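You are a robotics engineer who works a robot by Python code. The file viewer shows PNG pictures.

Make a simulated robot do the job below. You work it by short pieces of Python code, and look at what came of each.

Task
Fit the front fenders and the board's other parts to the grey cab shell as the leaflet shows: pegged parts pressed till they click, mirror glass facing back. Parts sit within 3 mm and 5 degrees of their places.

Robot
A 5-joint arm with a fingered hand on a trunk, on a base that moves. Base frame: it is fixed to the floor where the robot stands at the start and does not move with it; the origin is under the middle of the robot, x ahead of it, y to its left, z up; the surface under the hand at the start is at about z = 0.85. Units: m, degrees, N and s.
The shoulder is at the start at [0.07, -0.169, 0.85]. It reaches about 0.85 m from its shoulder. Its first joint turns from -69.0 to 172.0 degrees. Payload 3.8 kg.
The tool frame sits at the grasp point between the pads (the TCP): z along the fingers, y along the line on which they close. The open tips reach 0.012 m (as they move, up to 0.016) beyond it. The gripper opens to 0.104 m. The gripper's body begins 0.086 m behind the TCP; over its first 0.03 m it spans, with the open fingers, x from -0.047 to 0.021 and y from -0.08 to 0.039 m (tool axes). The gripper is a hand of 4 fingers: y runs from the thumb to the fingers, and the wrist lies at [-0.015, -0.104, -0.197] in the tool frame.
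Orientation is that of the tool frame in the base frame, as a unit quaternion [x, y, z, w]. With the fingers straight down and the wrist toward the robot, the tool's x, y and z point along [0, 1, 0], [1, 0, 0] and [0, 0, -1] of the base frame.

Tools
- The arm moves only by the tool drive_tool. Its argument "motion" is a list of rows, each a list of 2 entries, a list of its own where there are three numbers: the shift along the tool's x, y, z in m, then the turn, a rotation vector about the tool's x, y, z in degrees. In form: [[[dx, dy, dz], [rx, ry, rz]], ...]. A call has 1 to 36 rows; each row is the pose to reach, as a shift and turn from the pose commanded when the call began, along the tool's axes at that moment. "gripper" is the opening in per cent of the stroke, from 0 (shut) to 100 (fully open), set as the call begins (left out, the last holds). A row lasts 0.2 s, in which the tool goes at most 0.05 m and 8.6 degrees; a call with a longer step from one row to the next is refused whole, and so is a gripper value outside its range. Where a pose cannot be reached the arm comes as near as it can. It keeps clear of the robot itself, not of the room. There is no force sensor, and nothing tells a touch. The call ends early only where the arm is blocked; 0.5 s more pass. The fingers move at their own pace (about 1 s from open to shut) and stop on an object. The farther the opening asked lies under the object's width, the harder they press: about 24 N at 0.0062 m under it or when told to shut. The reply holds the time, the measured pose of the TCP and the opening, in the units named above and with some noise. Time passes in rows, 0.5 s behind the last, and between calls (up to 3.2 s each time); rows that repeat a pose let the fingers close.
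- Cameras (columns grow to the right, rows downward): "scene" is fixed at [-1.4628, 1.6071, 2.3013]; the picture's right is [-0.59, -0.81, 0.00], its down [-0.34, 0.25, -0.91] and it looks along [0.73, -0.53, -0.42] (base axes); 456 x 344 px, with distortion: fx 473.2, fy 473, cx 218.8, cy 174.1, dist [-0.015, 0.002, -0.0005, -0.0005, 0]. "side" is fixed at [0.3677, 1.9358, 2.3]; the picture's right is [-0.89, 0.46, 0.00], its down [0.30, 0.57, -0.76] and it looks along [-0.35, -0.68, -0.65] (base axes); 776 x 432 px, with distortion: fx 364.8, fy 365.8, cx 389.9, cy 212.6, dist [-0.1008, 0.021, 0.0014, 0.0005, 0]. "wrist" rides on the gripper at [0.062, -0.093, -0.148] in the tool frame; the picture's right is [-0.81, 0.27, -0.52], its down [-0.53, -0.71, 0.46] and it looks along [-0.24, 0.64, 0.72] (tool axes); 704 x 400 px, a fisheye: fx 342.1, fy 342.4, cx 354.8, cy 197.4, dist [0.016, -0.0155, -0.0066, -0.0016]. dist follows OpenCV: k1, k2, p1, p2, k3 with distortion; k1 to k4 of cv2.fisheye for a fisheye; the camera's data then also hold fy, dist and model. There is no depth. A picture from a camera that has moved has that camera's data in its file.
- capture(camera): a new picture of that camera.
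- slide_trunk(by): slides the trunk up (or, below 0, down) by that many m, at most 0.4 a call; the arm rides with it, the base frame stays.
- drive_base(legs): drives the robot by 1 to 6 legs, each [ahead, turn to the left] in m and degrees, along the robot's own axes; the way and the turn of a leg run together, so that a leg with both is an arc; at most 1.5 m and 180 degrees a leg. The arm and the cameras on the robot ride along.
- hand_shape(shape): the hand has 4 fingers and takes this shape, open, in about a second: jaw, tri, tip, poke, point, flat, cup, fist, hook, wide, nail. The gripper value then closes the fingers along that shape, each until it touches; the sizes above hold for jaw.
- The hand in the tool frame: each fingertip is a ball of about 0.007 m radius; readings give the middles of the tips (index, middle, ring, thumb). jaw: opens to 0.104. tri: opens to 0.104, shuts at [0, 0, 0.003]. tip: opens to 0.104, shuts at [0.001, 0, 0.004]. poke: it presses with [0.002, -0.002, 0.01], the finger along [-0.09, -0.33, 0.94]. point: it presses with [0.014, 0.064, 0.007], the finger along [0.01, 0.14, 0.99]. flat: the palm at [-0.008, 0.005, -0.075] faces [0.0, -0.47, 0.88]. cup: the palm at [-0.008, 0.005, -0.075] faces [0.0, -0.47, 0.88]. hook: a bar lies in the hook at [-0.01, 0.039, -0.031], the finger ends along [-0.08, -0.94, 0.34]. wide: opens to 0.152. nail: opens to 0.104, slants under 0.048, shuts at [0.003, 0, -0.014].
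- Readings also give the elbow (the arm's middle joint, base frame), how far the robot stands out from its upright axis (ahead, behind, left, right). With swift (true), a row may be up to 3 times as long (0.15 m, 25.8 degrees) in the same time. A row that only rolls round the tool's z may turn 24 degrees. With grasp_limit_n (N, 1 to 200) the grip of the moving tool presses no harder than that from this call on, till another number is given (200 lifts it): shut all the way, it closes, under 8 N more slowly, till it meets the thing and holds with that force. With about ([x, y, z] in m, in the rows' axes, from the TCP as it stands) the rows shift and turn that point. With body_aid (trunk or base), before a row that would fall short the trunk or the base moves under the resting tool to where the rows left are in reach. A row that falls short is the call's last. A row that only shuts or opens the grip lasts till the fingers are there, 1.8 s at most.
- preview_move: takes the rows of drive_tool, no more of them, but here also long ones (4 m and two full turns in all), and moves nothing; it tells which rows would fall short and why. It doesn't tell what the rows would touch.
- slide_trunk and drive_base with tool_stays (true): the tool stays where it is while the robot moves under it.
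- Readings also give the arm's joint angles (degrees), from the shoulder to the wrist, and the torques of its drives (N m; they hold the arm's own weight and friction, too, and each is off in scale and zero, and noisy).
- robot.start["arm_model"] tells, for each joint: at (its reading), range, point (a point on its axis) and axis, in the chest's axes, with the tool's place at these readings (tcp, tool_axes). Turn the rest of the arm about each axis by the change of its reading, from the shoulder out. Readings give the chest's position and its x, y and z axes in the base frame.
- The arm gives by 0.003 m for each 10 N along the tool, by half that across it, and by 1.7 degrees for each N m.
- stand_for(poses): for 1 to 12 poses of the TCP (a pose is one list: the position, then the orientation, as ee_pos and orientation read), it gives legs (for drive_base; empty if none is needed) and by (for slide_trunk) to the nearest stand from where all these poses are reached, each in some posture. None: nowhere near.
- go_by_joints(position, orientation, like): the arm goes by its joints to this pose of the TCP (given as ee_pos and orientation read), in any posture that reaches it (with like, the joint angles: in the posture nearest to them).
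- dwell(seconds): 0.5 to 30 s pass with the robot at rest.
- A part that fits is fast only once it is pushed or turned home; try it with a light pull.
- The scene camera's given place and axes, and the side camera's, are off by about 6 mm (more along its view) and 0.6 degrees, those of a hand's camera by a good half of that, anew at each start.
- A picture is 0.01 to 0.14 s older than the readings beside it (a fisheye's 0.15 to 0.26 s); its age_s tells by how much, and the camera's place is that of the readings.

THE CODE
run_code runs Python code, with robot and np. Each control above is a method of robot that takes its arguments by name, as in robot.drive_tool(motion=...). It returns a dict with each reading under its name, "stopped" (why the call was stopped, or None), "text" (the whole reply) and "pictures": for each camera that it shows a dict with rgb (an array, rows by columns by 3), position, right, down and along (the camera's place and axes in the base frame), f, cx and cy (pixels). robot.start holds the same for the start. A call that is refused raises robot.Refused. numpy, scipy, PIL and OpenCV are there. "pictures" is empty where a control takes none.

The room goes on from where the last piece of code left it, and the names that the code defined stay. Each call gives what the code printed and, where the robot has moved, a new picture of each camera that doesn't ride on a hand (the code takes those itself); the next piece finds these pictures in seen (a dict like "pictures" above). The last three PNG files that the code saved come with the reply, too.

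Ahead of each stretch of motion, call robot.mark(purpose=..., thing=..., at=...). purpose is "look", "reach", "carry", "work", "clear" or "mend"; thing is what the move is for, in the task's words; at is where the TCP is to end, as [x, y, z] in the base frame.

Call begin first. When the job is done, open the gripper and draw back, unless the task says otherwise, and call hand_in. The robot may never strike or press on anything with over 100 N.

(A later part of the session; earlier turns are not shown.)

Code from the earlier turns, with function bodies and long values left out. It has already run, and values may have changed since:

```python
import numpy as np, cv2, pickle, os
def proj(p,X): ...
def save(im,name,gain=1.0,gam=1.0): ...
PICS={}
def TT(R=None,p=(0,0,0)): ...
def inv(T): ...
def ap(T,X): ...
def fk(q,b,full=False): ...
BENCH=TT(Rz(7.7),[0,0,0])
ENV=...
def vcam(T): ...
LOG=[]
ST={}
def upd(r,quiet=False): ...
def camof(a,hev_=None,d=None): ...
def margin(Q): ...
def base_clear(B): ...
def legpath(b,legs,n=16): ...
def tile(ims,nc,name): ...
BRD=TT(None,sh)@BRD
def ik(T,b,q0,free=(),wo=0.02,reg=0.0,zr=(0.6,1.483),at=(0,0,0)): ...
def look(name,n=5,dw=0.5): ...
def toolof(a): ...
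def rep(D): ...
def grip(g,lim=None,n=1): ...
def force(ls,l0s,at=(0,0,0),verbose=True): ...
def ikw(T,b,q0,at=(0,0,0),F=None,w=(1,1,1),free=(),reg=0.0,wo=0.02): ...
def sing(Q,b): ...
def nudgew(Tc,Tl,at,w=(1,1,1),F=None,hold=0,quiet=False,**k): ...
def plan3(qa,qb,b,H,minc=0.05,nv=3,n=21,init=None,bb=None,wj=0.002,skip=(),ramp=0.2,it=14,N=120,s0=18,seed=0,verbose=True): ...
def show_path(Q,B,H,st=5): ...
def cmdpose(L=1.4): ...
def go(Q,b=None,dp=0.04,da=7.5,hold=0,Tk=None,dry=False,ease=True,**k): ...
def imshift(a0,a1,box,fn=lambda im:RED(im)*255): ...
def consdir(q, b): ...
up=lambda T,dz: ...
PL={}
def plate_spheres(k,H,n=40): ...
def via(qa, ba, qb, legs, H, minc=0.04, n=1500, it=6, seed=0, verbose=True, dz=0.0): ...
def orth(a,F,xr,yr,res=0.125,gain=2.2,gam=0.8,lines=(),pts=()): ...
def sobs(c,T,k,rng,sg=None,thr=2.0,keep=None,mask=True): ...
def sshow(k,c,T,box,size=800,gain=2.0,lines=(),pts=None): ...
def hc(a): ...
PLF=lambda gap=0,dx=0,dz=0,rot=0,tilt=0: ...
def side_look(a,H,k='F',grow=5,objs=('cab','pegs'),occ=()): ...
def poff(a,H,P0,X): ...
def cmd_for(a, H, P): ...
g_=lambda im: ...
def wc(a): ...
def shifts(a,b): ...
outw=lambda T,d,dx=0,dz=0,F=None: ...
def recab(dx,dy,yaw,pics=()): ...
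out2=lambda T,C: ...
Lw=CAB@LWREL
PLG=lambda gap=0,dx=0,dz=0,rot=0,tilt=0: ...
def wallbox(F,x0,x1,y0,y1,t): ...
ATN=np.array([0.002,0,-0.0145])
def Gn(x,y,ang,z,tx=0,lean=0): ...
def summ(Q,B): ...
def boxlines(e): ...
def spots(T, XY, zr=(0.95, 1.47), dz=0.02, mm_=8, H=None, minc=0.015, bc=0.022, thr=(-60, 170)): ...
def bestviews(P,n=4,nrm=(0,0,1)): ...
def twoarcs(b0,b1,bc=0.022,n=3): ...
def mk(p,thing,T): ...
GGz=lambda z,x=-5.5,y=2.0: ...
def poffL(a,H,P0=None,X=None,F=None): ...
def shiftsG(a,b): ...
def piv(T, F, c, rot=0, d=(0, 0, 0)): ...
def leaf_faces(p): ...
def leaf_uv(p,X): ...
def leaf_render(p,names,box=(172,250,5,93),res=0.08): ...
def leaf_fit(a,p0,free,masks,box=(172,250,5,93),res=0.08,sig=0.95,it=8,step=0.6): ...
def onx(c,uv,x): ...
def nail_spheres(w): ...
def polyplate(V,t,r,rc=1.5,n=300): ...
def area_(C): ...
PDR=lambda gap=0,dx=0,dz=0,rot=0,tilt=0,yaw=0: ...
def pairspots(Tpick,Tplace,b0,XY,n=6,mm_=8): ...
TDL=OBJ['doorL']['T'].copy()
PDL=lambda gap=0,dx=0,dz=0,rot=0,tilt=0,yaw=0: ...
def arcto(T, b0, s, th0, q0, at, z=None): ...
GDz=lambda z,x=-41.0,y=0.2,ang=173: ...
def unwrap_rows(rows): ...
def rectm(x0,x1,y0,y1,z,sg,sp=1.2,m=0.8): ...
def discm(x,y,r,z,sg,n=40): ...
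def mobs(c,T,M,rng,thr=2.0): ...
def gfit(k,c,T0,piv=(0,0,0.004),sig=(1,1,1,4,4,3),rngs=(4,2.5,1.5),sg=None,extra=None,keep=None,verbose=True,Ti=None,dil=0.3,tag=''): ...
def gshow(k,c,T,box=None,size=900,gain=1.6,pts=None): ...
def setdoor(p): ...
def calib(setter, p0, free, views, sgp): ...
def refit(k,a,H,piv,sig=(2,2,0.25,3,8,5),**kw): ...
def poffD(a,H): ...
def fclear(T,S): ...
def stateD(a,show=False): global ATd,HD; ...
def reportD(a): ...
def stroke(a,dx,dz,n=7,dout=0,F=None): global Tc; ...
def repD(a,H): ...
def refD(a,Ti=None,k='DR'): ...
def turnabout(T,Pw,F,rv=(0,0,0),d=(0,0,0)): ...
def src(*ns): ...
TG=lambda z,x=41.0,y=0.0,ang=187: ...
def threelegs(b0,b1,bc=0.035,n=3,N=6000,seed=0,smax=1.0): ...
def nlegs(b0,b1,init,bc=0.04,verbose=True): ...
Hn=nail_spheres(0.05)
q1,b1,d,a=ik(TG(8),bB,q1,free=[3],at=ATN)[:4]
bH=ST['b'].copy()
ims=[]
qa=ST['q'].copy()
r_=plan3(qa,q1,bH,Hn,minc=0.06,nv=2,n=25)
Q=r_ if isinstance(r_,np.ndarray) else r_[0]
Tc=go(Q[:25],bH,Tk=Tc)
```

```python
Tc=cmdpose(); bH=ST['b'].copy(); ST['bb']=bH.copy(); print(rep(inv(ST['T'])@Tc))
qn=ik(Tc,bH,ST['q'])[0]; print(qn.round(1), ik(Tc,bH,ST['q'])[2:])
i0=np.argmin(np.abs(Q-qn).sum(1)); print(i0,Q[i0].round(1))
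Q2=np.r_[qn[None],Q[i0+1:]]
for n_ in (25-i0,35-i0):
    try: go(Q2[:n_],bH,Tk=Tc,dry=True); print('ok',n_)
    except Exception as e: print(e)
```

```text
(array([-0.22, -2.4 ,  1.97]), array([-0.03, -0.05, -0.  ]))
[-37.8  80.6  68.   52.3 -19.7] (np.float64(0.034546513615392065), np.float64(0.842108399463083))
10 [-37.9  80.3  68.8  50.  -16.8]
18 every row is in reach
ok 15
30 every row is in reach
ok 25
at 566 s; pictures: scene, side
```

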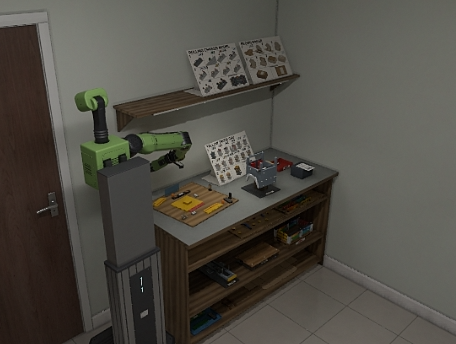

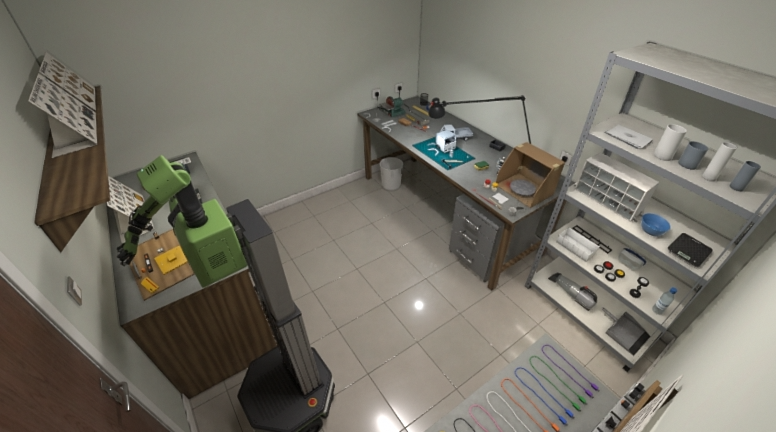

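```python
Tc=go(Q2[:25-i0],bH,Tk=Tc); look('w216')
def dbg(a,extra=()):
    c=camof(a); pts=ap(BENCH,np.array([[1.16,y,0.85] for y in np.arange(-0.3,0.47,0.02)]+[[x,0.46,0.85] for x in np.arange(0.5,1.17,0.02)]))
    im=np.clip(c['rgb']*1.3,0,255).astype(np.uint8); im=cv2.resize(im,None,fx=2,fy=2,interpolation=cv2.INTER_CUBIC)
    for u in proj(c,pts): 
        if np.all(np.abs(u)<2000): cv2.circle(im,(int(u[0]*2+1),int(u[1]*2+1)),2,(0,255,0),-1)
    for k,T_ in extra:
        C_=PL[k][0]
        for u in proj(c,ap(T_,np.c_[C_,np.full(len(C_),PL[k][1])][::6]/1000)): cv2.circle(im,(int(u[0]*2+1),int(u[1]*2+1)),1,(0,255,255),-1)
    return im
tile([dbg('w215',[('DL',TDL)]),dbg('w216',[('DL',TDL)])],1,'a.png')
```

```text
rows 18 t 569.9 None q [-26.1  62.5  89.6 -38.2  63.7] w 0.0499 tq [ 3.38 12.64  4.07  0.36  0.01] err [-0.25 -0.15  0.65] []
at 570 s; pictures: scene, side, a.png
```

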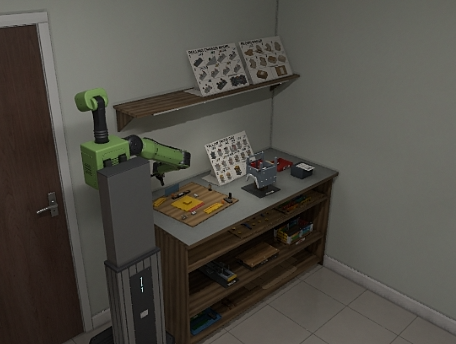

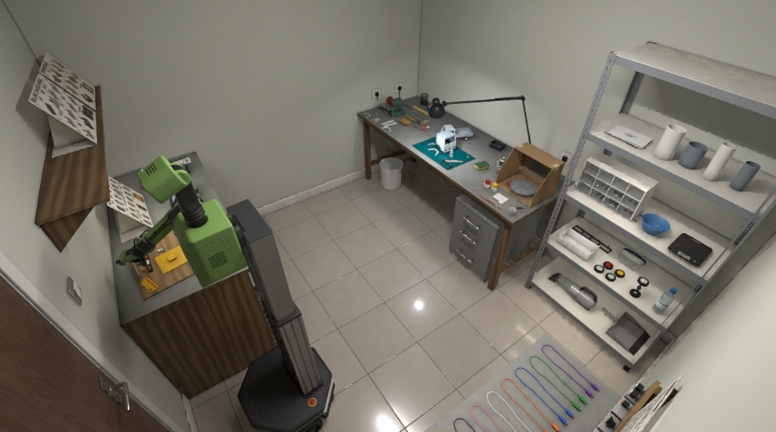

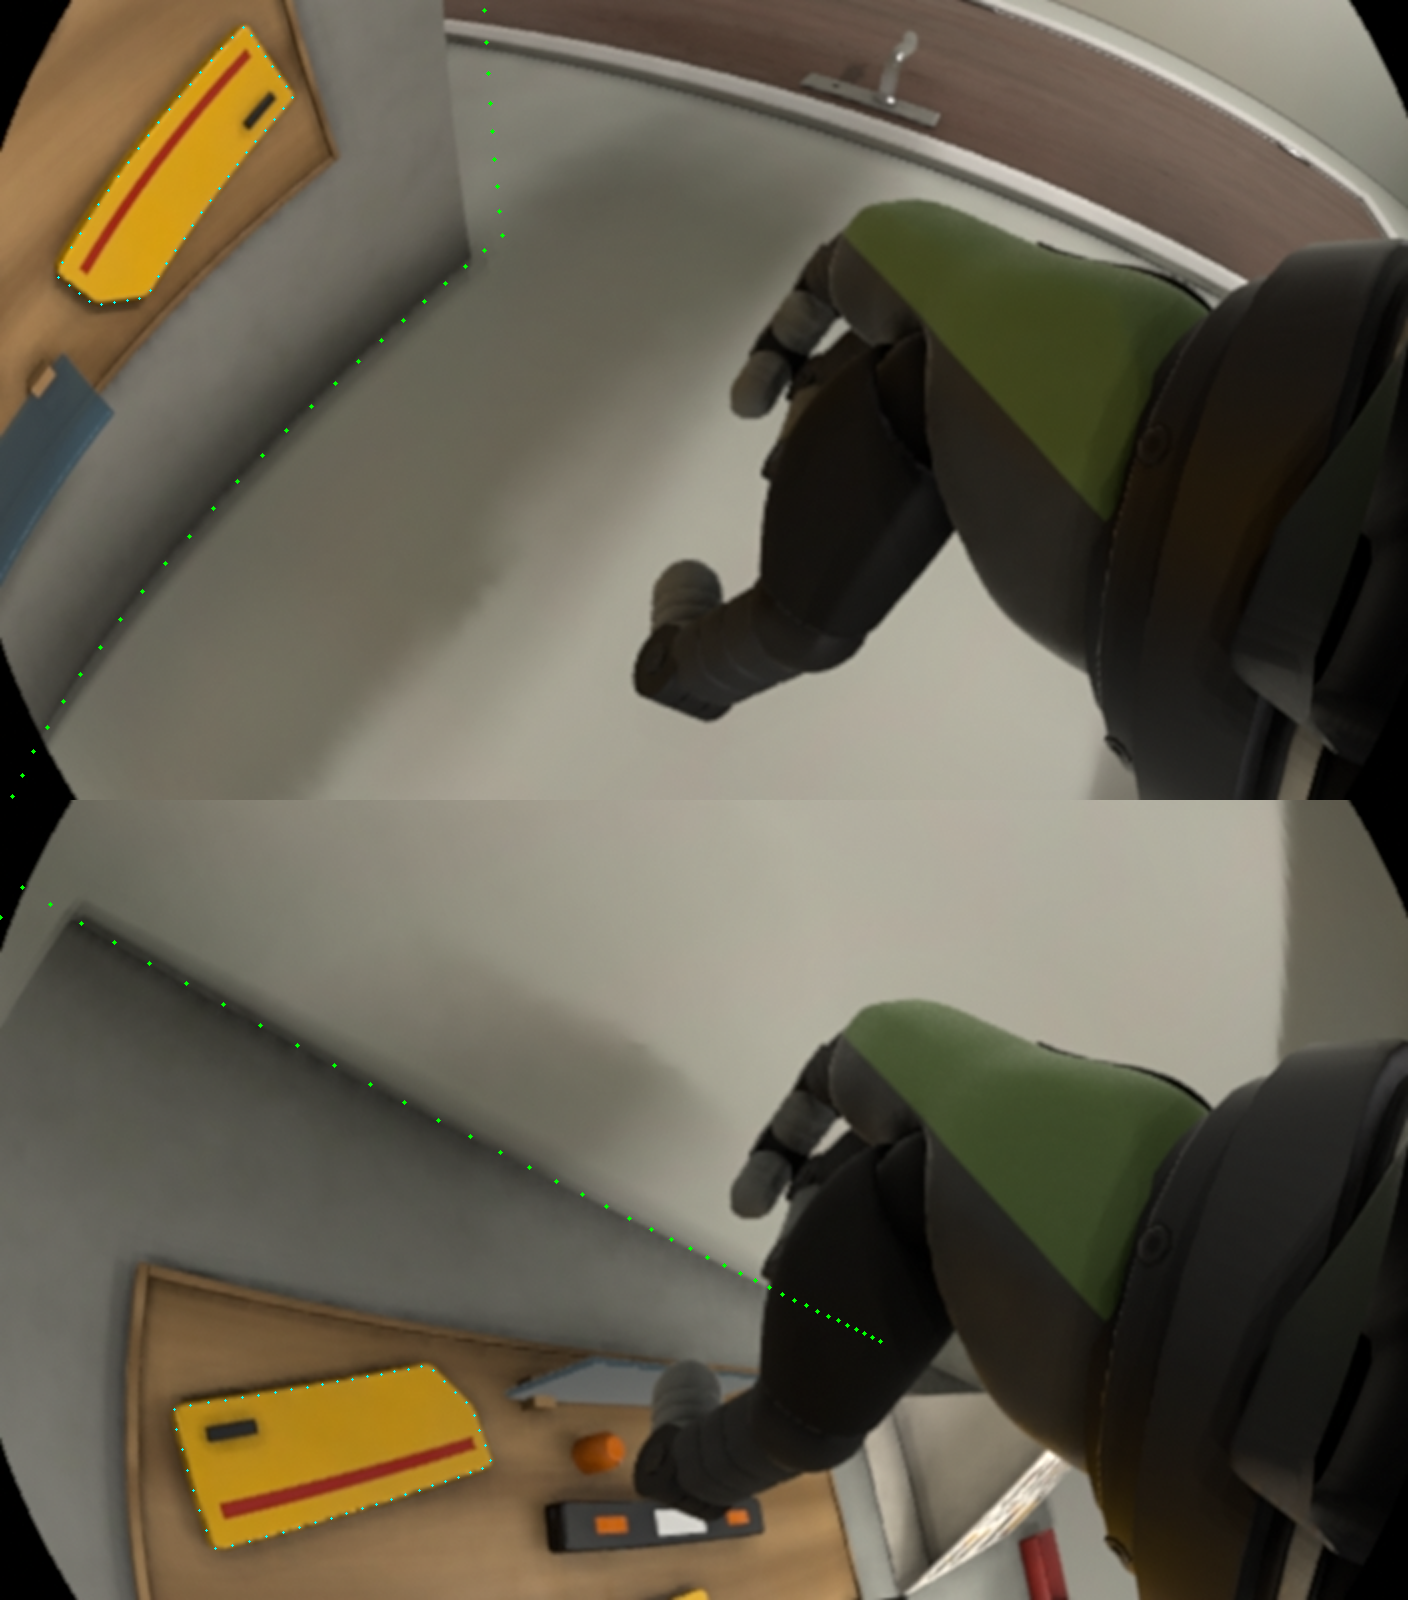

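```python
for a in ('w215','w216'):
    Tf=gfit('DL',wc(a),TDL,piv=(0,0,0.004),sig=(3,3,0,0,0,3),rngs=(5,3,2,1.5),tag=a); print(rep(inv(TDL)@Tf))
C_=PL['DL'][0]; print(C_.min(0),C_.max(0))
F_=TDL@TT(None,[0,0,0.0023])
G_=Gn(41,0,187,8); tipsD=[ap(G_,[0.001,0.0316,-0.012])[:2]*1000,ap(G_,[0.001,-0.033,-0.014])[:2]*1000]; print(tipsD)
tile([orth(a,F_,(-10,100),(-45,60),res=0.125,gain=1.6,lines=[C_],pts=tipsD) for a in ('w215','w216')],2,'a.png')
```

```text
gfit w215 n 300 182 med 0.22 0.24 d [-0.94  0.69 -0.15] dil [-0.21 -0.1 ] sd [0.06 0.04 0.07]
(array([-0.94,  0.69,  0.  ]), array([ 0.  ,  0.  , -0.15]))
 gfit w216 n 300 182 med 0.31 0.08 d [ 1.62  0.25 -0.18] dil [ 0.46 -0.02] sd [0.15 0.02 0.05]
(array([1.62, 0.25, 0.  ]), array([ 0.  ,  0.  , -0.18]))
[-58.     -21.6373] [58.     21.6373]
[array([ 43.8585, -31.4863]), array([35.9858, 32.6322])]
at 570 s; pictures: a.png
```

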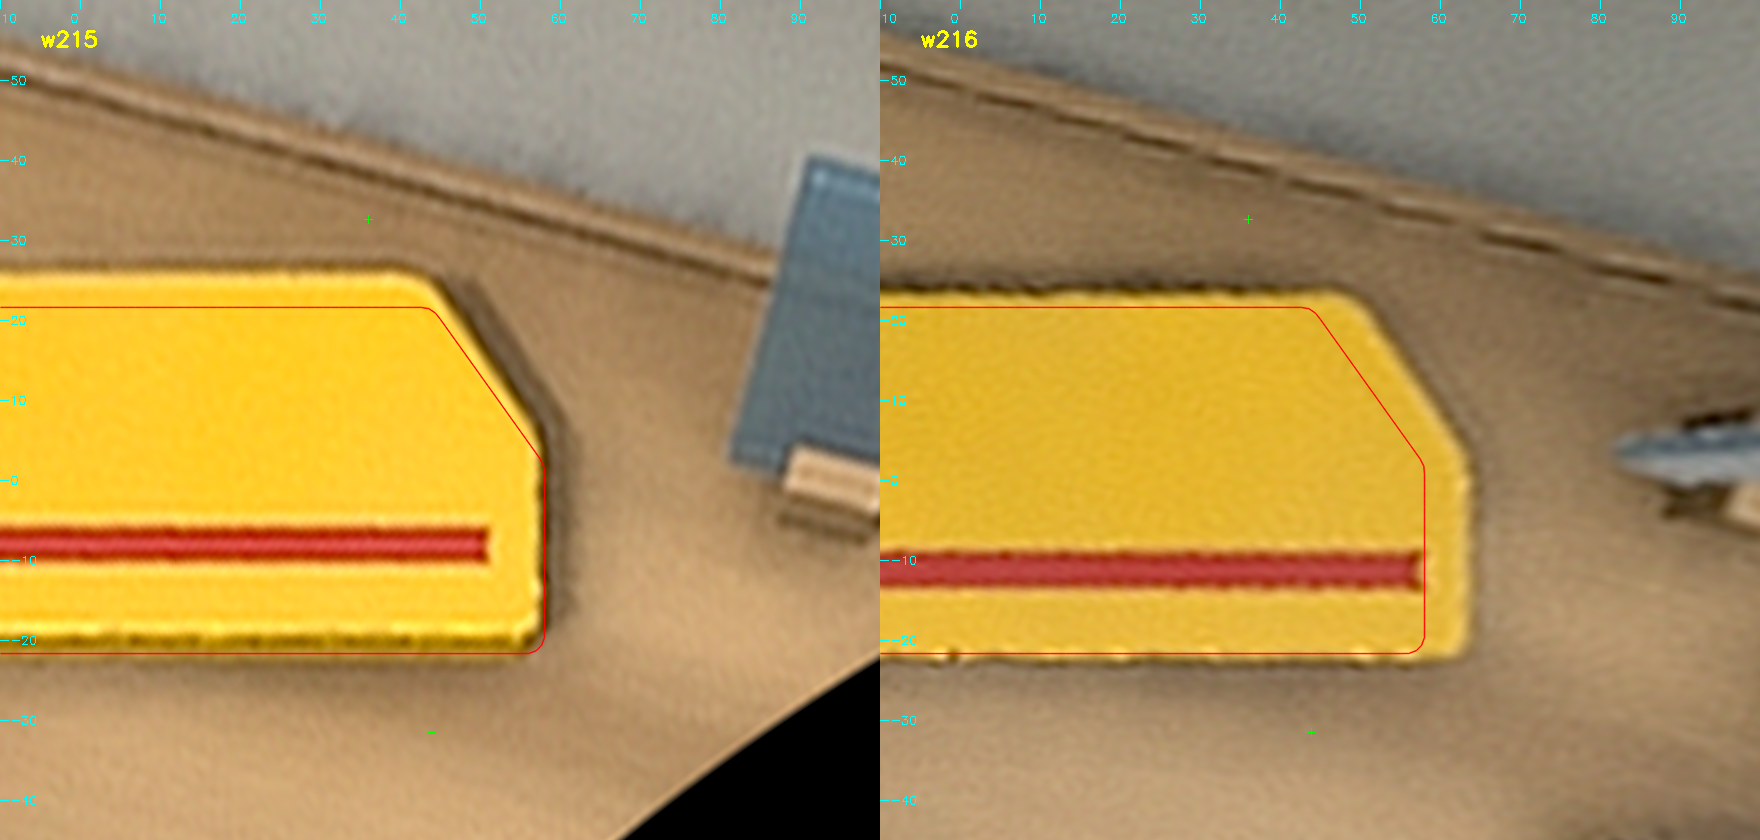

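```python
Tc=go(Q2[24-i0:],bH,Tk=Tc); look('w217')
Tf=gfit('DL',wc('w217'),TDL,piv=(0,0,0.004),sig=(3,3,0,0,0,3),rngs=(5,3,2,1.5),tag='w217'); print(rep(inv(TDL)@Tf))
Hd=inv(TDL)@toolof('w217'); print(rep(inv(Gn(41,0,187,8))@Hd), ap(Hd,ATN)*1000)
save(dbg('w217',[('DL',Tf)]),'a.png')
```

```text
rows 19 t 574.6 None q [ 35.4  38.2  31.8 -96.5 123.5] w 0.0499 tq [11.01 10.57  6.62 -0.21 -0.01] err [-0.63  0.03  0.36] []
 gfit w217 n 172 64 med 0.30 0.54 d [-1.43  0.3   0.23] dil [-0.19  0.16] sd [0.11 0.08 0.13]
(array([-1.43,  0.3 ,  0.  ]), array([0.  , 0.  , 0.23]))
(array([  1.03,  -1.71, -99.33]), array([-0.01,  0.1 , -0.06])) [ 41.7845   1.8194 107.3345]
at 575 s; pictures: scene, side, a.png
```

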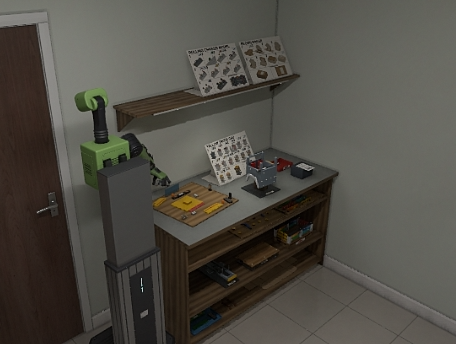

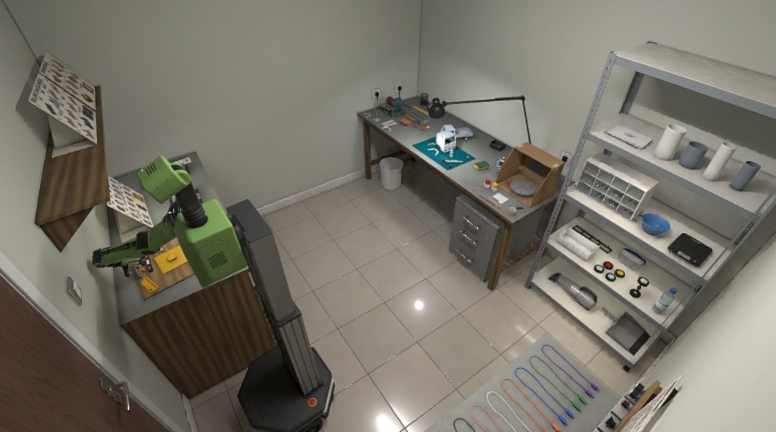

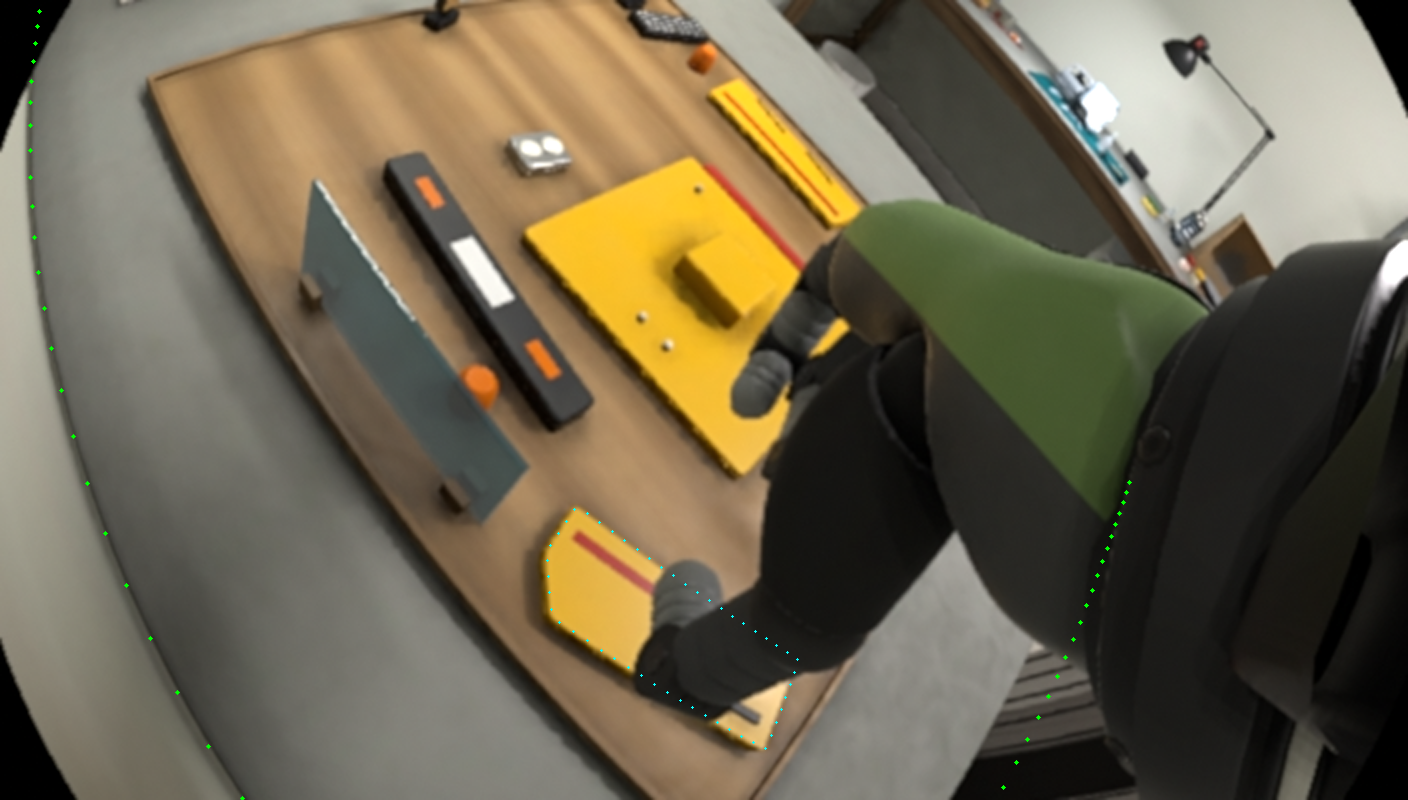

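```python
upd(robot.slide_trunk(by=-0.085)); look('w218'); base_=LOG[-2:]
Tc=cmdpose(); ST['bb']=ST['b'].copy()
TDL2=gfit('DL',wc('w218'),TDL@TT(None,[-0.0014,0.0003,0]),piv=(0.04,0,0.004),sig=(3,3,0,0,0,1),rngs=(5,3,2,1.5),tag='w218'); print(rep(inv(TDL)@TDL2))
Hd=inv(TDL2)@toolof('w218'); print(rep(inv(Gn(41,0,187,8))@Hd), ap(Hd,ATN)*1000, 'cmd',ap(inv(TDL2)@Tc,ATN)*1000)
save(gshow('DL',wc('w218'),TDL2),'a.png')
```

```text
t 576.6 stop None tcp [0.9693, 0.3522, 0.8636] q [ 35.5  38.2  31.4 -96.1 123.4] b [ 0.4819  0.8661 11.1976  1.3551] w 0.0499 tq [11.65 10.27  5.8  -0.04  0.07]
 gfit w218 n 172 72 med 0.18 0.19 d [ 1.03  0.94 -0.04] dil [0.04 0.22] sd [0.07 0.07 0.07]
(array([-0.37,  1.27,  0.  ]), array([ 0.  ,  0.  , -0.04]))
(array([  2.26,  -0.37, -13.82]), array([-0.01,  0.02, -0.11])) [43.1945  0.6517 21.825 ] cmd [41.1233 -0.9232 21.0996]
at 577 s; pictures: scene, side, a.png
```

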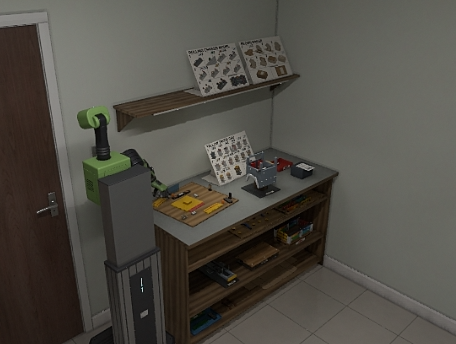

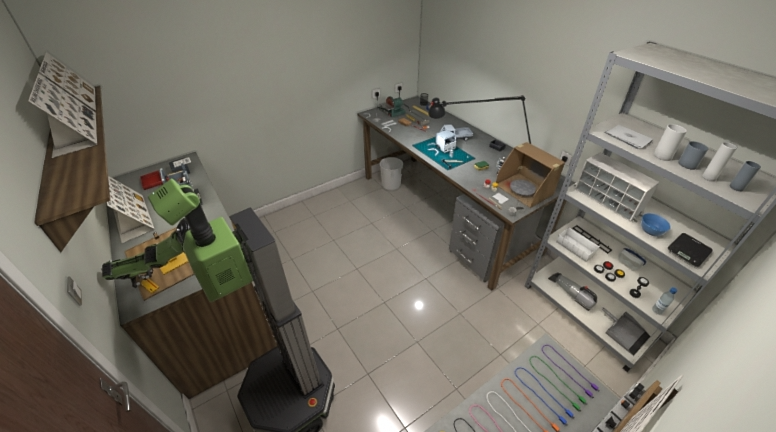

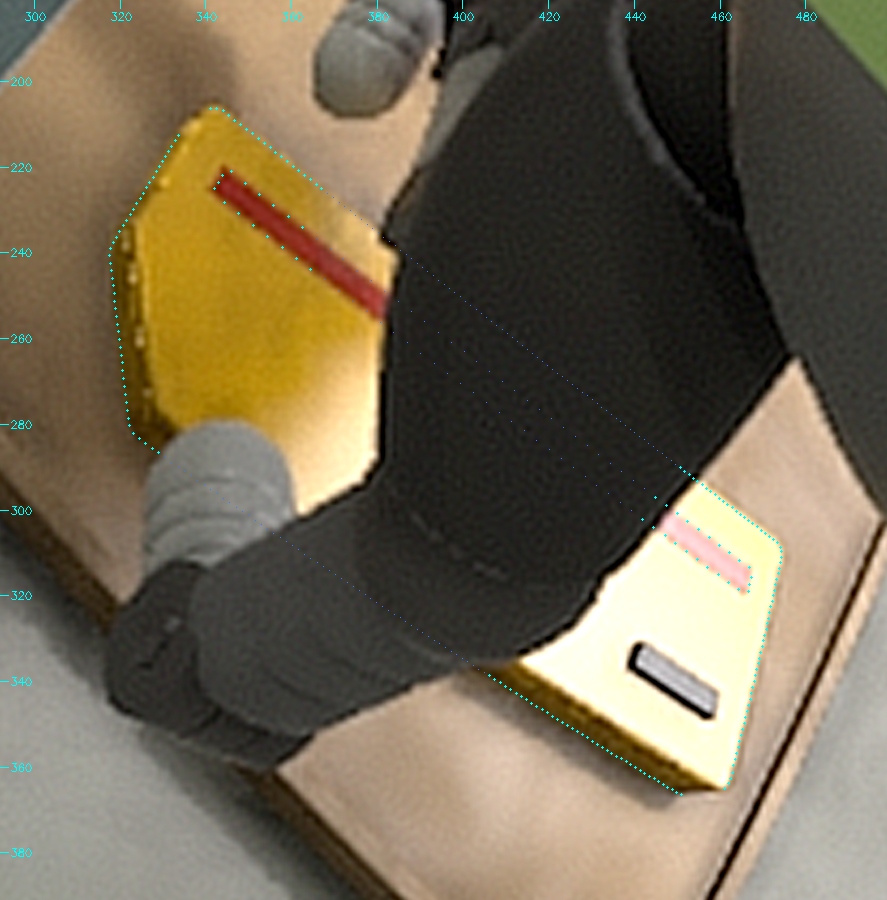

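```python
dv=TDL2[:3,:3]@np.array([-2.0,-0.4,0])/1000
Tc=nudgew(Tc,[TT(None,dv)@Tc],ATN,quiet=True)
upd(robot.slide_trunk(by=-0.011),True); Tc=cmdpose(); ST['bb']=ST['b'].copy(); look('w219'); base_=LOG[-2:]
Hd=inv(TDL2)@toolof('w219'); print(rep(inv(Gn(41,0,187,8))@Hd), ap(Hd,ATN)*1000)
z_=ap(Hd,ATN)[2]*1000
Tk=Tc.copy(); Tc=nudgew(Tc,[up(Tk,(7.4-z_)/2),up(Tk,7.4-z_)],ATN); look('w220'); f=force(LOG[-2:],base_,ATN)
Hd=inv(TDL2)@toolof('w220'); print(rep(inv(Gn(41,0,187,8))@Hd), ap(Hd,ATN)*1000, ST['r']['fingertips'])
T_=gfit('DL',wc('w220'),TDL2,piv=(0.04,0,0.004),sig=(3,3,0,0,0,1),rngs=(3,2,1.5),tag='w220'); print(ap(inv(T_)@toolof('w220'),ATN)*1000)
save(gshow('DL',wc('w220'),T_),'a.png')
```

```text
(array([-0.14, -0.67, -3.3 ]), array([-0.3 ,  0.01, -0.05])) [40.769   0.7241 11.3   ]
end q [ 35.7  37.9  30.4 -95.2 123.7] mm 0.00 deg [ 0.18 -0.58  0.1 ]
nudge t 580.0 None w 0.0494 tq [ 9.77  9.31  5.66  0.   -0.01] []
t 580.5 hand pushes (cab axes) [ 0.2  0.4 -5.6] res [-0.28 -0.17  0.29 -0.03  0.05]
(array([ 0.66,  2.22, -2.77]), array([-0.13, -0.01,  0.12])) [41.9284 -2.0963 10.7654] [[0.001, 0.0324, -0.0121], [-0.0079, -0.0038, -0.0486], [-0.0252, -0.007, -0.0552], [0.0009, -0.0329, -0.0126]]
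 gfit w220 n 164 70 med 0.21 0.20 d [ 0.22 -2.12 -0.08] dil [0.31 0.31] sd [0.07 0.09 0.08]
[41.7091  0.0243 10.7654]
at 580 s; pictures: scene, side, a.png
```

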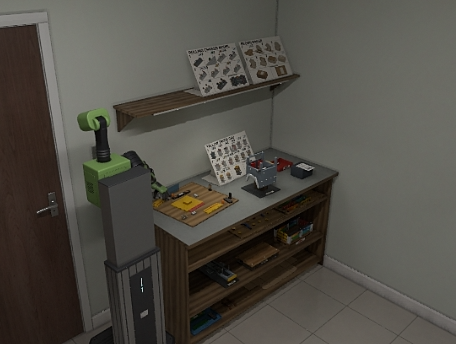

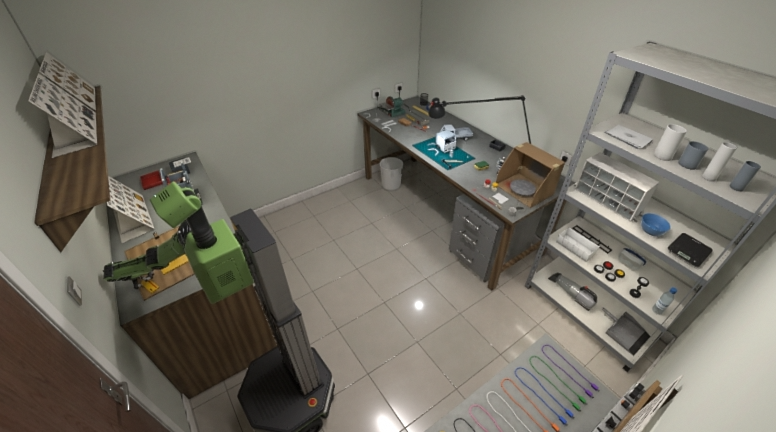

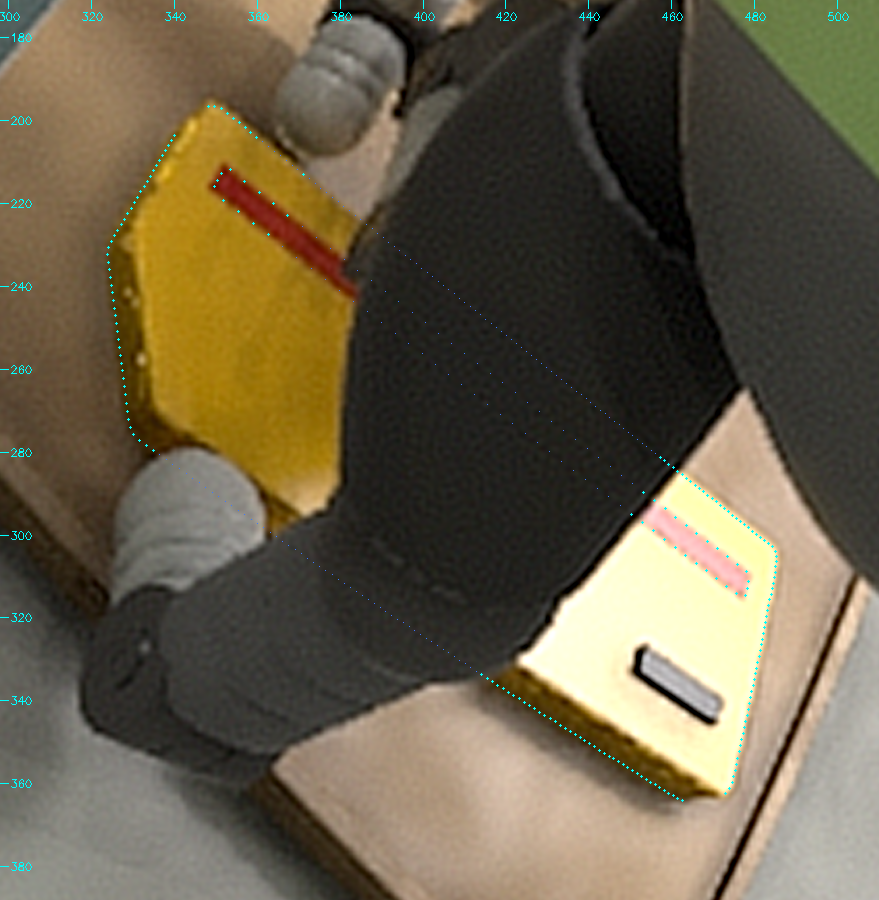

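```python
for a in ('w218','w219','w220'):
    T_=gfit('DL',wc(a),TDL2@TT(None,[0,-0.001,0]),piv=(0.04,0,0.004),sig=(3,3,4,0,0,1),rngs=(3,2,1.5,1.5),tag=a); print(ap(inv(T_)@toolof(a),ATN)*1000, ap(inv(TDL2)@toolof(a),ATN)*1000)
for l in LOG[-6:]: print(l['t'],l['ee_pos'],l['fingertips'][0],l['fingertips'][-1],l['gripper_width'])
print(PICS['w219']['tips'],PICS['w220']['tips'])
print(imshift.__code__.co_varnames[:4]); print(imshift('w219','w220',(325,280,365,330)),imshift('w219','w220',(362,175,398,212)))
```

```text
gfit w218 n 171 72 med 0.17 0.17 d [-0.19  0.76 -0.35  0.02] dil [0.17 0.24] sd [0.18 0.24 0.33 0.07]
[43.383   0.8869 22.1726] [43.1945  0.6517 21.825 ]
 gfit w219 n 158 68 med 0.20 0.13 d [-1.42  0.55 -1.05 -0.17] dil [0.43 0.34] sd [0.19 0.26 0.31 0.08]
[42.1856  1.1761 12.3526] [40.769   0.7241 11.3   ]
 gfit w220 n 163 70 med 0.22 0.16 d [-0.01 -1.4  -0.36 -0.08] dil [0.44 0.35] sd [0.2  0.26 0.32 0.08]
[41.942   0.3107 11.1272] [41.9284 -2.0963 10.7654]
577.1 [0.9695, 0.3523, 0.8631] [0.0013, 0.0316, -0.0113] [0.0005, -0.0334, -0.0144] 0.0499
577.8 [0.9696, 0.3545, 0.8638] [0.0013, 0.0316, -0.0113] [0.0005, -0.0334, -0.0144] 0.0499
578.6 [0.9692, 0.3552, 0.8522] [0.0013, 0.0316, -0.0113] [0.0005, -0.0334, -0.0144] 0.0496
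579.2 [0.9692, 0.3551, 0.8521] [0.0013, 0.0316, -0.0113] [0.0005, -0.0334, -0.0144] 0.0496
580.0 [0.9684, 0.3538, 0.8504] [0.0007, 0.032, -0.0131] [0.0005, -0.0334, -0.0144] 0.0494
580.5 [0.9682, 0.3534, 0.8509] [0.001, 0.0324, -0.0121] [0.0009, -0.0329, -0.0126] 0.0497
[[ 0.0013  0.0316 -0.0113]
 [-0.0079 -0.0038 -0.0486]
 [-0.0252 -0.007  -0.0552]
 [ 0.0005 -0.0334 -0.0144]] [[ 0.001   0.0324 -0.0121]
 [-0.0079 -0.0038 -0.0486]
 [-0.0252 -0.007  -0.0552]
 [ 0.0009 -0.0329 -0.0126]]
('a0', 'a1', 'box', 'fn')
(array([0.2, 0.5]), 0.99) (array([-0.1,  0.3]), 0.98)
at 580 s; pictures: none, as the robot has not moved
```

```python
grip(0,22); look('w221'); f=force(LOG[-2:],base_,ATN)
for sz in (0,4):
    T_=gfit('DL',wc('w221'),TDL2@TT(None,[0,-0.001,0]),piv=(0.04,0,0.004),sig=(3,3,sz,0,0,3),rngs=(4,2,1.5,1.5),tag='w221'); print(ap(inv(T_)@toolof('w221'),ATN)*1000, rep(inv(T_)@toolof('w221')@inv(Gn(41,0,187,8)))[1])
print(ST['r']['fingertips'],ST['r']['gripper_width'])
save(gshow('DL',wc('w221'),T_),'a.png')
```

```text
grip t 581.2 w 0.0415 tips [0.0008, 0.0275, -0.0141] [0.0006, -0.0279, -0.0144] None
t 581.7 hand pushes (cab axes) [ 0.4 -0.3 -3.2] res [ 0.07 -0.22 -0.05 -0.02  0.07]
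 gfit w221 n 148 66 med 0.14 0.17 d [-0.36 -0.86  2.29] dil [0.34 0.34] sd [0.07 0.1  0.08]
[40.6421  1.6709  8.4401] [ 0.08 -0.05 -2.3 ]
 gfit w221 n 149 66 med 0.15 0.18 d [-0.51 -1.11 -0.3   2.28] dil [0.46 0.37] sd [0.19 0.27 0.32 0.08]
[40.7939  1.9165  8.7356] [ 0.08 -0.05 -2.3 ]
[[0.0011, 0.0268, -0.0143], [-0.0082, -0.0045, -0.0529], [-0.0245, -0.007, -0.0596], [0.0007, -0.0265, -0.0151]] 0.0401
at 582 s; pictures: scene, side, a.png
```

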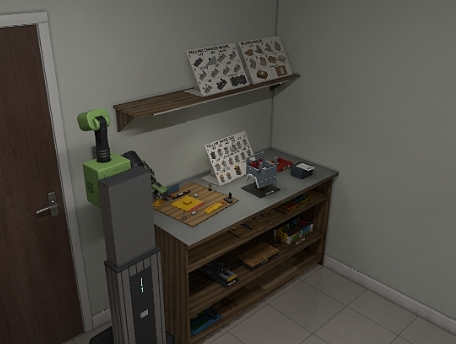

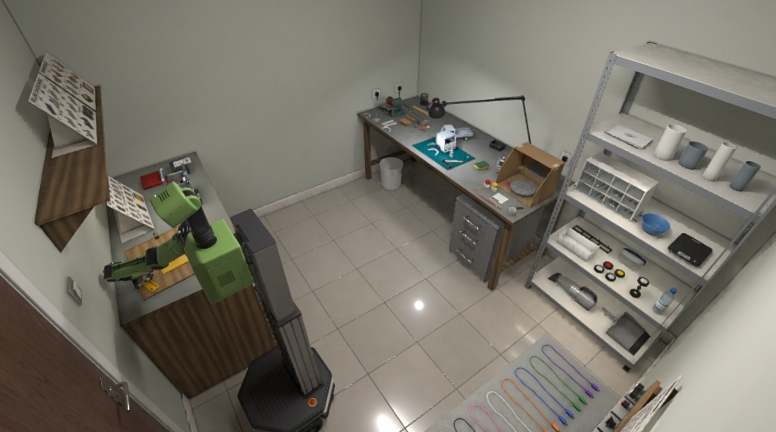

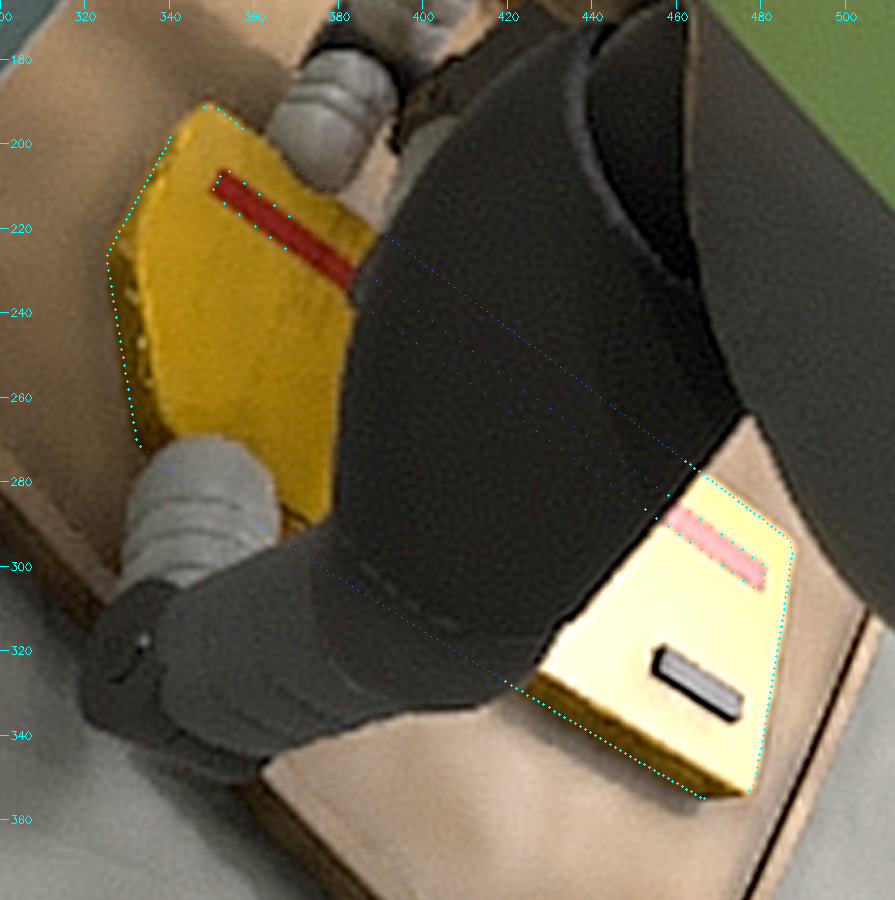

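```python
T_=gfit('DL',wc('w221'),T_,piv=(0.04,0,0.004),sig=(3,3,0,0,0,3),rngs=(2,1.5),tag='w221')
HL0=inv(toolof('w221'))@T_; print(np.round(HL0,4))
mk('carry','left door',PDL(0,2.1,0.95)@inv(HL0))
upd(robot.slide_trunk(by=0.02),True); look('w222')
PVL=(0.041,0,0.004)
HL=gfit('DL',hc('w222'),HL0,piv=PVL,sig=(2,0,2,0,8,5),rngs=(6,3,2,1.5),tag='w222',dil=0.35); print(rep(inv(HL0)@HL), ST['r']['gripper_width'])
save(gshow('DL',hc('w222'),HL),'a.png')
```

```text
gfit w221 n 149 67 med 0.16 0.15 d [-0.02  0.02  0.01] dil [0.48 0.36] sd [0.07 0.09 0.08]
[[ 0.9967  0.0818  0.0011 -0.0388]
 [ 0.0818 -0.9966 -0.0014 -0.0014]
 [ 0.001   0.0015 -1.     -0.0058]
 [ 0.      0.      0.      1.    ]]
 gfit w222 n 159 61 med 0.24 0.12 d [-0.02 -0.68 -1.33 -0.96] dil [0.68 0.38] sd [0.12 0.13 0.13 0.12]
(array([ 0.09,  0.69, -1.63]), array([ 0.  , -1.33, -0.96])) 0.0376
at 583 s; pictures: scene, side, a.png
```

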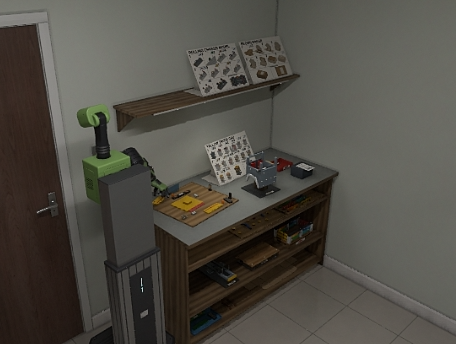

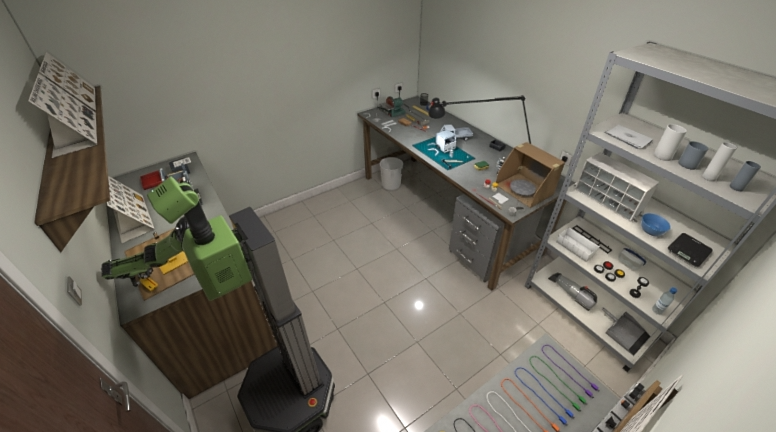

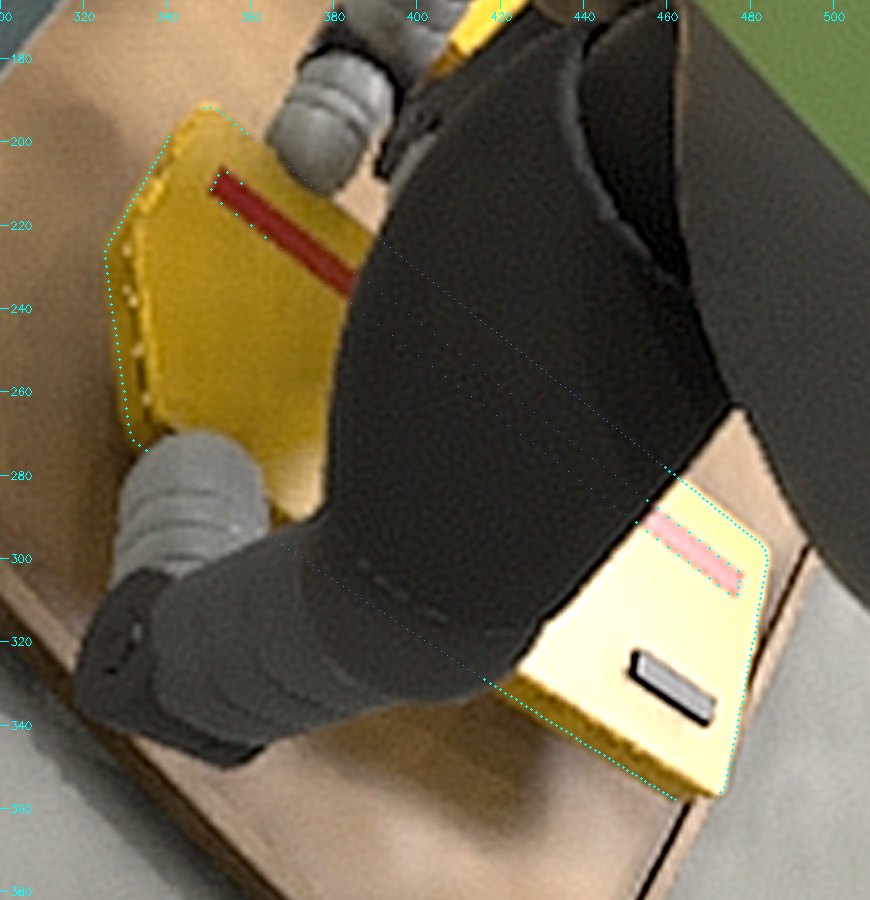

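```python
Tpl=PDL(4,2.1,0.95)@inv(HL)
gx,gy=np.meshgrid(np.arange(0.06,0.3,0.02),np.arange(-0.25,0.4,0.025)); XY=np.c_[gx.ravel(),gy.ravel()]
R_=spots(Tpl,XY,mm_=9,zr=(1.1,1.465),bc=0.03); print(len(R_))
rows=[]
for r_ in R_:
    cd=consdir(r_[:5],r_[5:9]); rows.append(np.r_[r_[:9],margin(r_[None,:5]),base_clear(r_[None,5:9]),Lw[:3,:3].T@cd[0],sing(r_[None,:5],r_[5:9])])
rows=np.array(rows); sc=-np.abs(rows[:,11])*2-np.minimum(rows[:,9],20)/20-np.minimum(rows[:,14],0.06)*10-rows[:,6]*1.0+np.abs(rows[:,8]-1.44)
np.set_printoptions(linewidth=200,suppress=True)
for i in np.argsort(sc)[:12]: print(rows[i,:5].round(0),rows[i,5:9].round(3),rows[i,9:].round(2))
```

```text
568
[ -8.  47.  76. -94. -72.] [ 0.16   0.25  30.727  1.445] [20.8   0.05  0.99 -0.04  0.13  0.06]
[ -6.  49.  70. -87. -76.] [ 0.16   0.3   28.022  1.445] [27.54  0.05  0.98 -0.11  0.16  0.06]
[ -7.  48.  73. -91. -74.] [ 0.16   0.275 29.303  1.445] [24.08  0.05  0.98 -0.08  0.14  0.06]
[ -6.  49.  77. -94. -76.] [ 0.16   0.275 27.663  1.425] [20.78  0.05  0.98 -0.11  0.16  0.06]
[-12.  46.  77. -93. -69.] [ 0.18   0.25  31.321  1.465] [22.43  0.03  1.    0.03  0.09  0.06]
[ -3.  50.  71. -87. -80.] [ 0.16   0.325 25.152  1.425] [27.79  0.04  0.97 -0.18  0.2   0.06]
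[ -4.  49.  66. -84. -78.] [ 0.16   0.325 26.904  1.445] [31.22  0.04  0.97 -0.14  0.18  0.05]
[ -5.  49.  74. -91. -78.] [ 0.16   0.3   26.329  1.425] [24.19  0.05  0.97 -0.14  0.18  0.06]
[ -8.  47.  69. -87. -72.] [ 0.16   0.275 31.099  1.465] [27.59  0.05  0.99 -0.04  0.13  0.06]
[ -9.  46.  72. -91. -70.] [ 0.16   0.25  32.461  1.465] [24.25  0.05  0.99 -0.01  0.11  0.06]
[ -4.  48.  68. -89. -75.] [ 0.14   0.275 30.74   1.445] [26.17  0.07  0.98 -0.12  0.16  0.06]
[ -2.  51.  67. -83. -81.] [ 0.16   0.35  24.153  1.425] [31.61  0.04  0.96 -0.21  0.22  0.05]
at 583 s; pictures: none, as the robot has not moved
```

```python
ENV.pop('p_doorL',None)
bB=np.r_[ST['b'][:3],1.445]; b2=np.array([0.15,0.275,30.0,1.445]); q2,b2,d,a=ik(Tpl,b2,[-7,48,73,-91,-74],free=[2],at=ATN)[:4]; print(q2.round(1),b2.round(3))
legs=nlegs(bB,b2,[[-0.563,64],[-0.02,22],[-0.2,0],[0,-68]],bc=0.047)
legs_=nlegs(bB,b2,[[-0.563,64],[-0.3,22],[0,-68]],bc=0.047)
HnL=np.r_[nail_spheres(0.04),plate_spheres('DL',HL)]
Tpre=outw(Tpl,45,0,0,F=Lw); qpre=ikw(Tpre,b2,q2,at=ATN,F=Lw,w=(1,3,3))[0]; print(qpre.round(1))
qa=ST['q'].copy()
r_=via(qa,bB,qpre,legs,HnL,minc=0.07,n=2500); qv=r_[0]
Q=np.linspace(qa,qv,21); show_path(Q,np.tile(bB,(21,1)),HnL,st=4)
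B_=legpath(bB,legs); show_path(np.tile(qv,(len(B_),1)),B_,HnL,st=8)
Q=np.linspace(qv,qpre,21); show_path(Q,np.tile(b2,(21,1)),HnL,st=4)
```

```text
[ -5.5  48.1  71.  -89.9 -74.5] [ 0.15   0.275 30.008  1.445]
[[-0.374, 31.5], [-0.121, 50.5], [-0.348, 1.0], [0.039, -64.1]] cost 6.8 clear 0.047 end [ 0.  0. -0.]
[[-0.041, 3.4], [-0.784, 98.0], [0.043, -82.6]] cost 7.6 clear 0.047 end [ 0.  0. -0.]
[ -4.8  45.5  77.6 -96.  -74.4]
via cost 0.63 [ -3.  46.  87. -88. -26.] clear 0.072 tcp [0.912 0.335 1.012] [ 0.727 -0.088  1.012]
[[ 35.     38.     31.    -96.    124.      0.971   0.354   0.952   0.019]
 [ 28.     40.     43.    -94.     94.      0.963   0.349   0.952   0.012]
 [ 20.     41.     54.    -93.     64.      0.947   0.344   0.959   0.031]
 [ 12.     43.     65.    -91.     34.      0.928   0.339   0.972   0.057]
 [  5.     44.     76.    -90.      4.      0.915   0.334   0.991   0.063]
 [ -3.     46.     87.    -88.    -26.      0.912   0.335   1.012   0.08 ]]
len 0.10 {'wall': 0.0116, 'wind': 0.0408} self 0.124 margin 19
[[ -3.     46.     87.    -88.    -26.      0.912   0.335   1.012   0.08 ]
 [ -3.     46.     87.    -88.    -26.      0.859   0.415   1.012   0.122]
 [ -3.     46.     87.    -88.    -26.      0.803   0.502   1.012   0.128]
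 [ -3.     46.     87.    -88.    -26.      0.787   0.764   1.012   0.199]
 [ -3.     46.     87.    -88.    -26.      0.698   0.894   1.012   0.2  ]
 [ -3.     46.     87.    -88.    -26.      0.706   0.715   1.012   0.2  ]
 [ -3.     46.     87.    -88.    -26.      0.778   0.473   1.012   0.128]
 [ -3.     46.     87.    -88.    -26.      0.8     0.091   1.012   0.115]]
len 1.74 {} self 0.141 margin 27
[[ -3.     46.     87.    -88.    -26.      0.726  -0.09    1.012   0.074]
 [ -3.     46.     85.    -90.    -36.      0.716  -0.105   1.011   0.068]
 [ -4.     46.     83.    -91.    -45.      0.706  -0.12    1.011   0.063]
 [ -4.     46.     81.    -93.    -55.      0.697  -0.134   1.01    0.049]
 [ -4.     46.     79.    -94.    -65.      0.688  -0.147   1.009   0.035]
 [ -5.     45.     78.    -96.    -74.      0.68   -0.159   1.008   0.022]]
len 0.08 {'c_floor': 0.0511, 'c_front': 0.0489, 'c_rear': 0.049, 'c_sideL': 0.0481, 'c_rpL': 0.0482, 'c_fpL': 0.0492, 'c_brkL': 0.0223, 'a_F2': 0.0413, 'a_F2a': 0.0431, 'a_F2b': 0.0432} self 0.141 margin 19
at 583 s; pictures: none, as the robot has not moved
```

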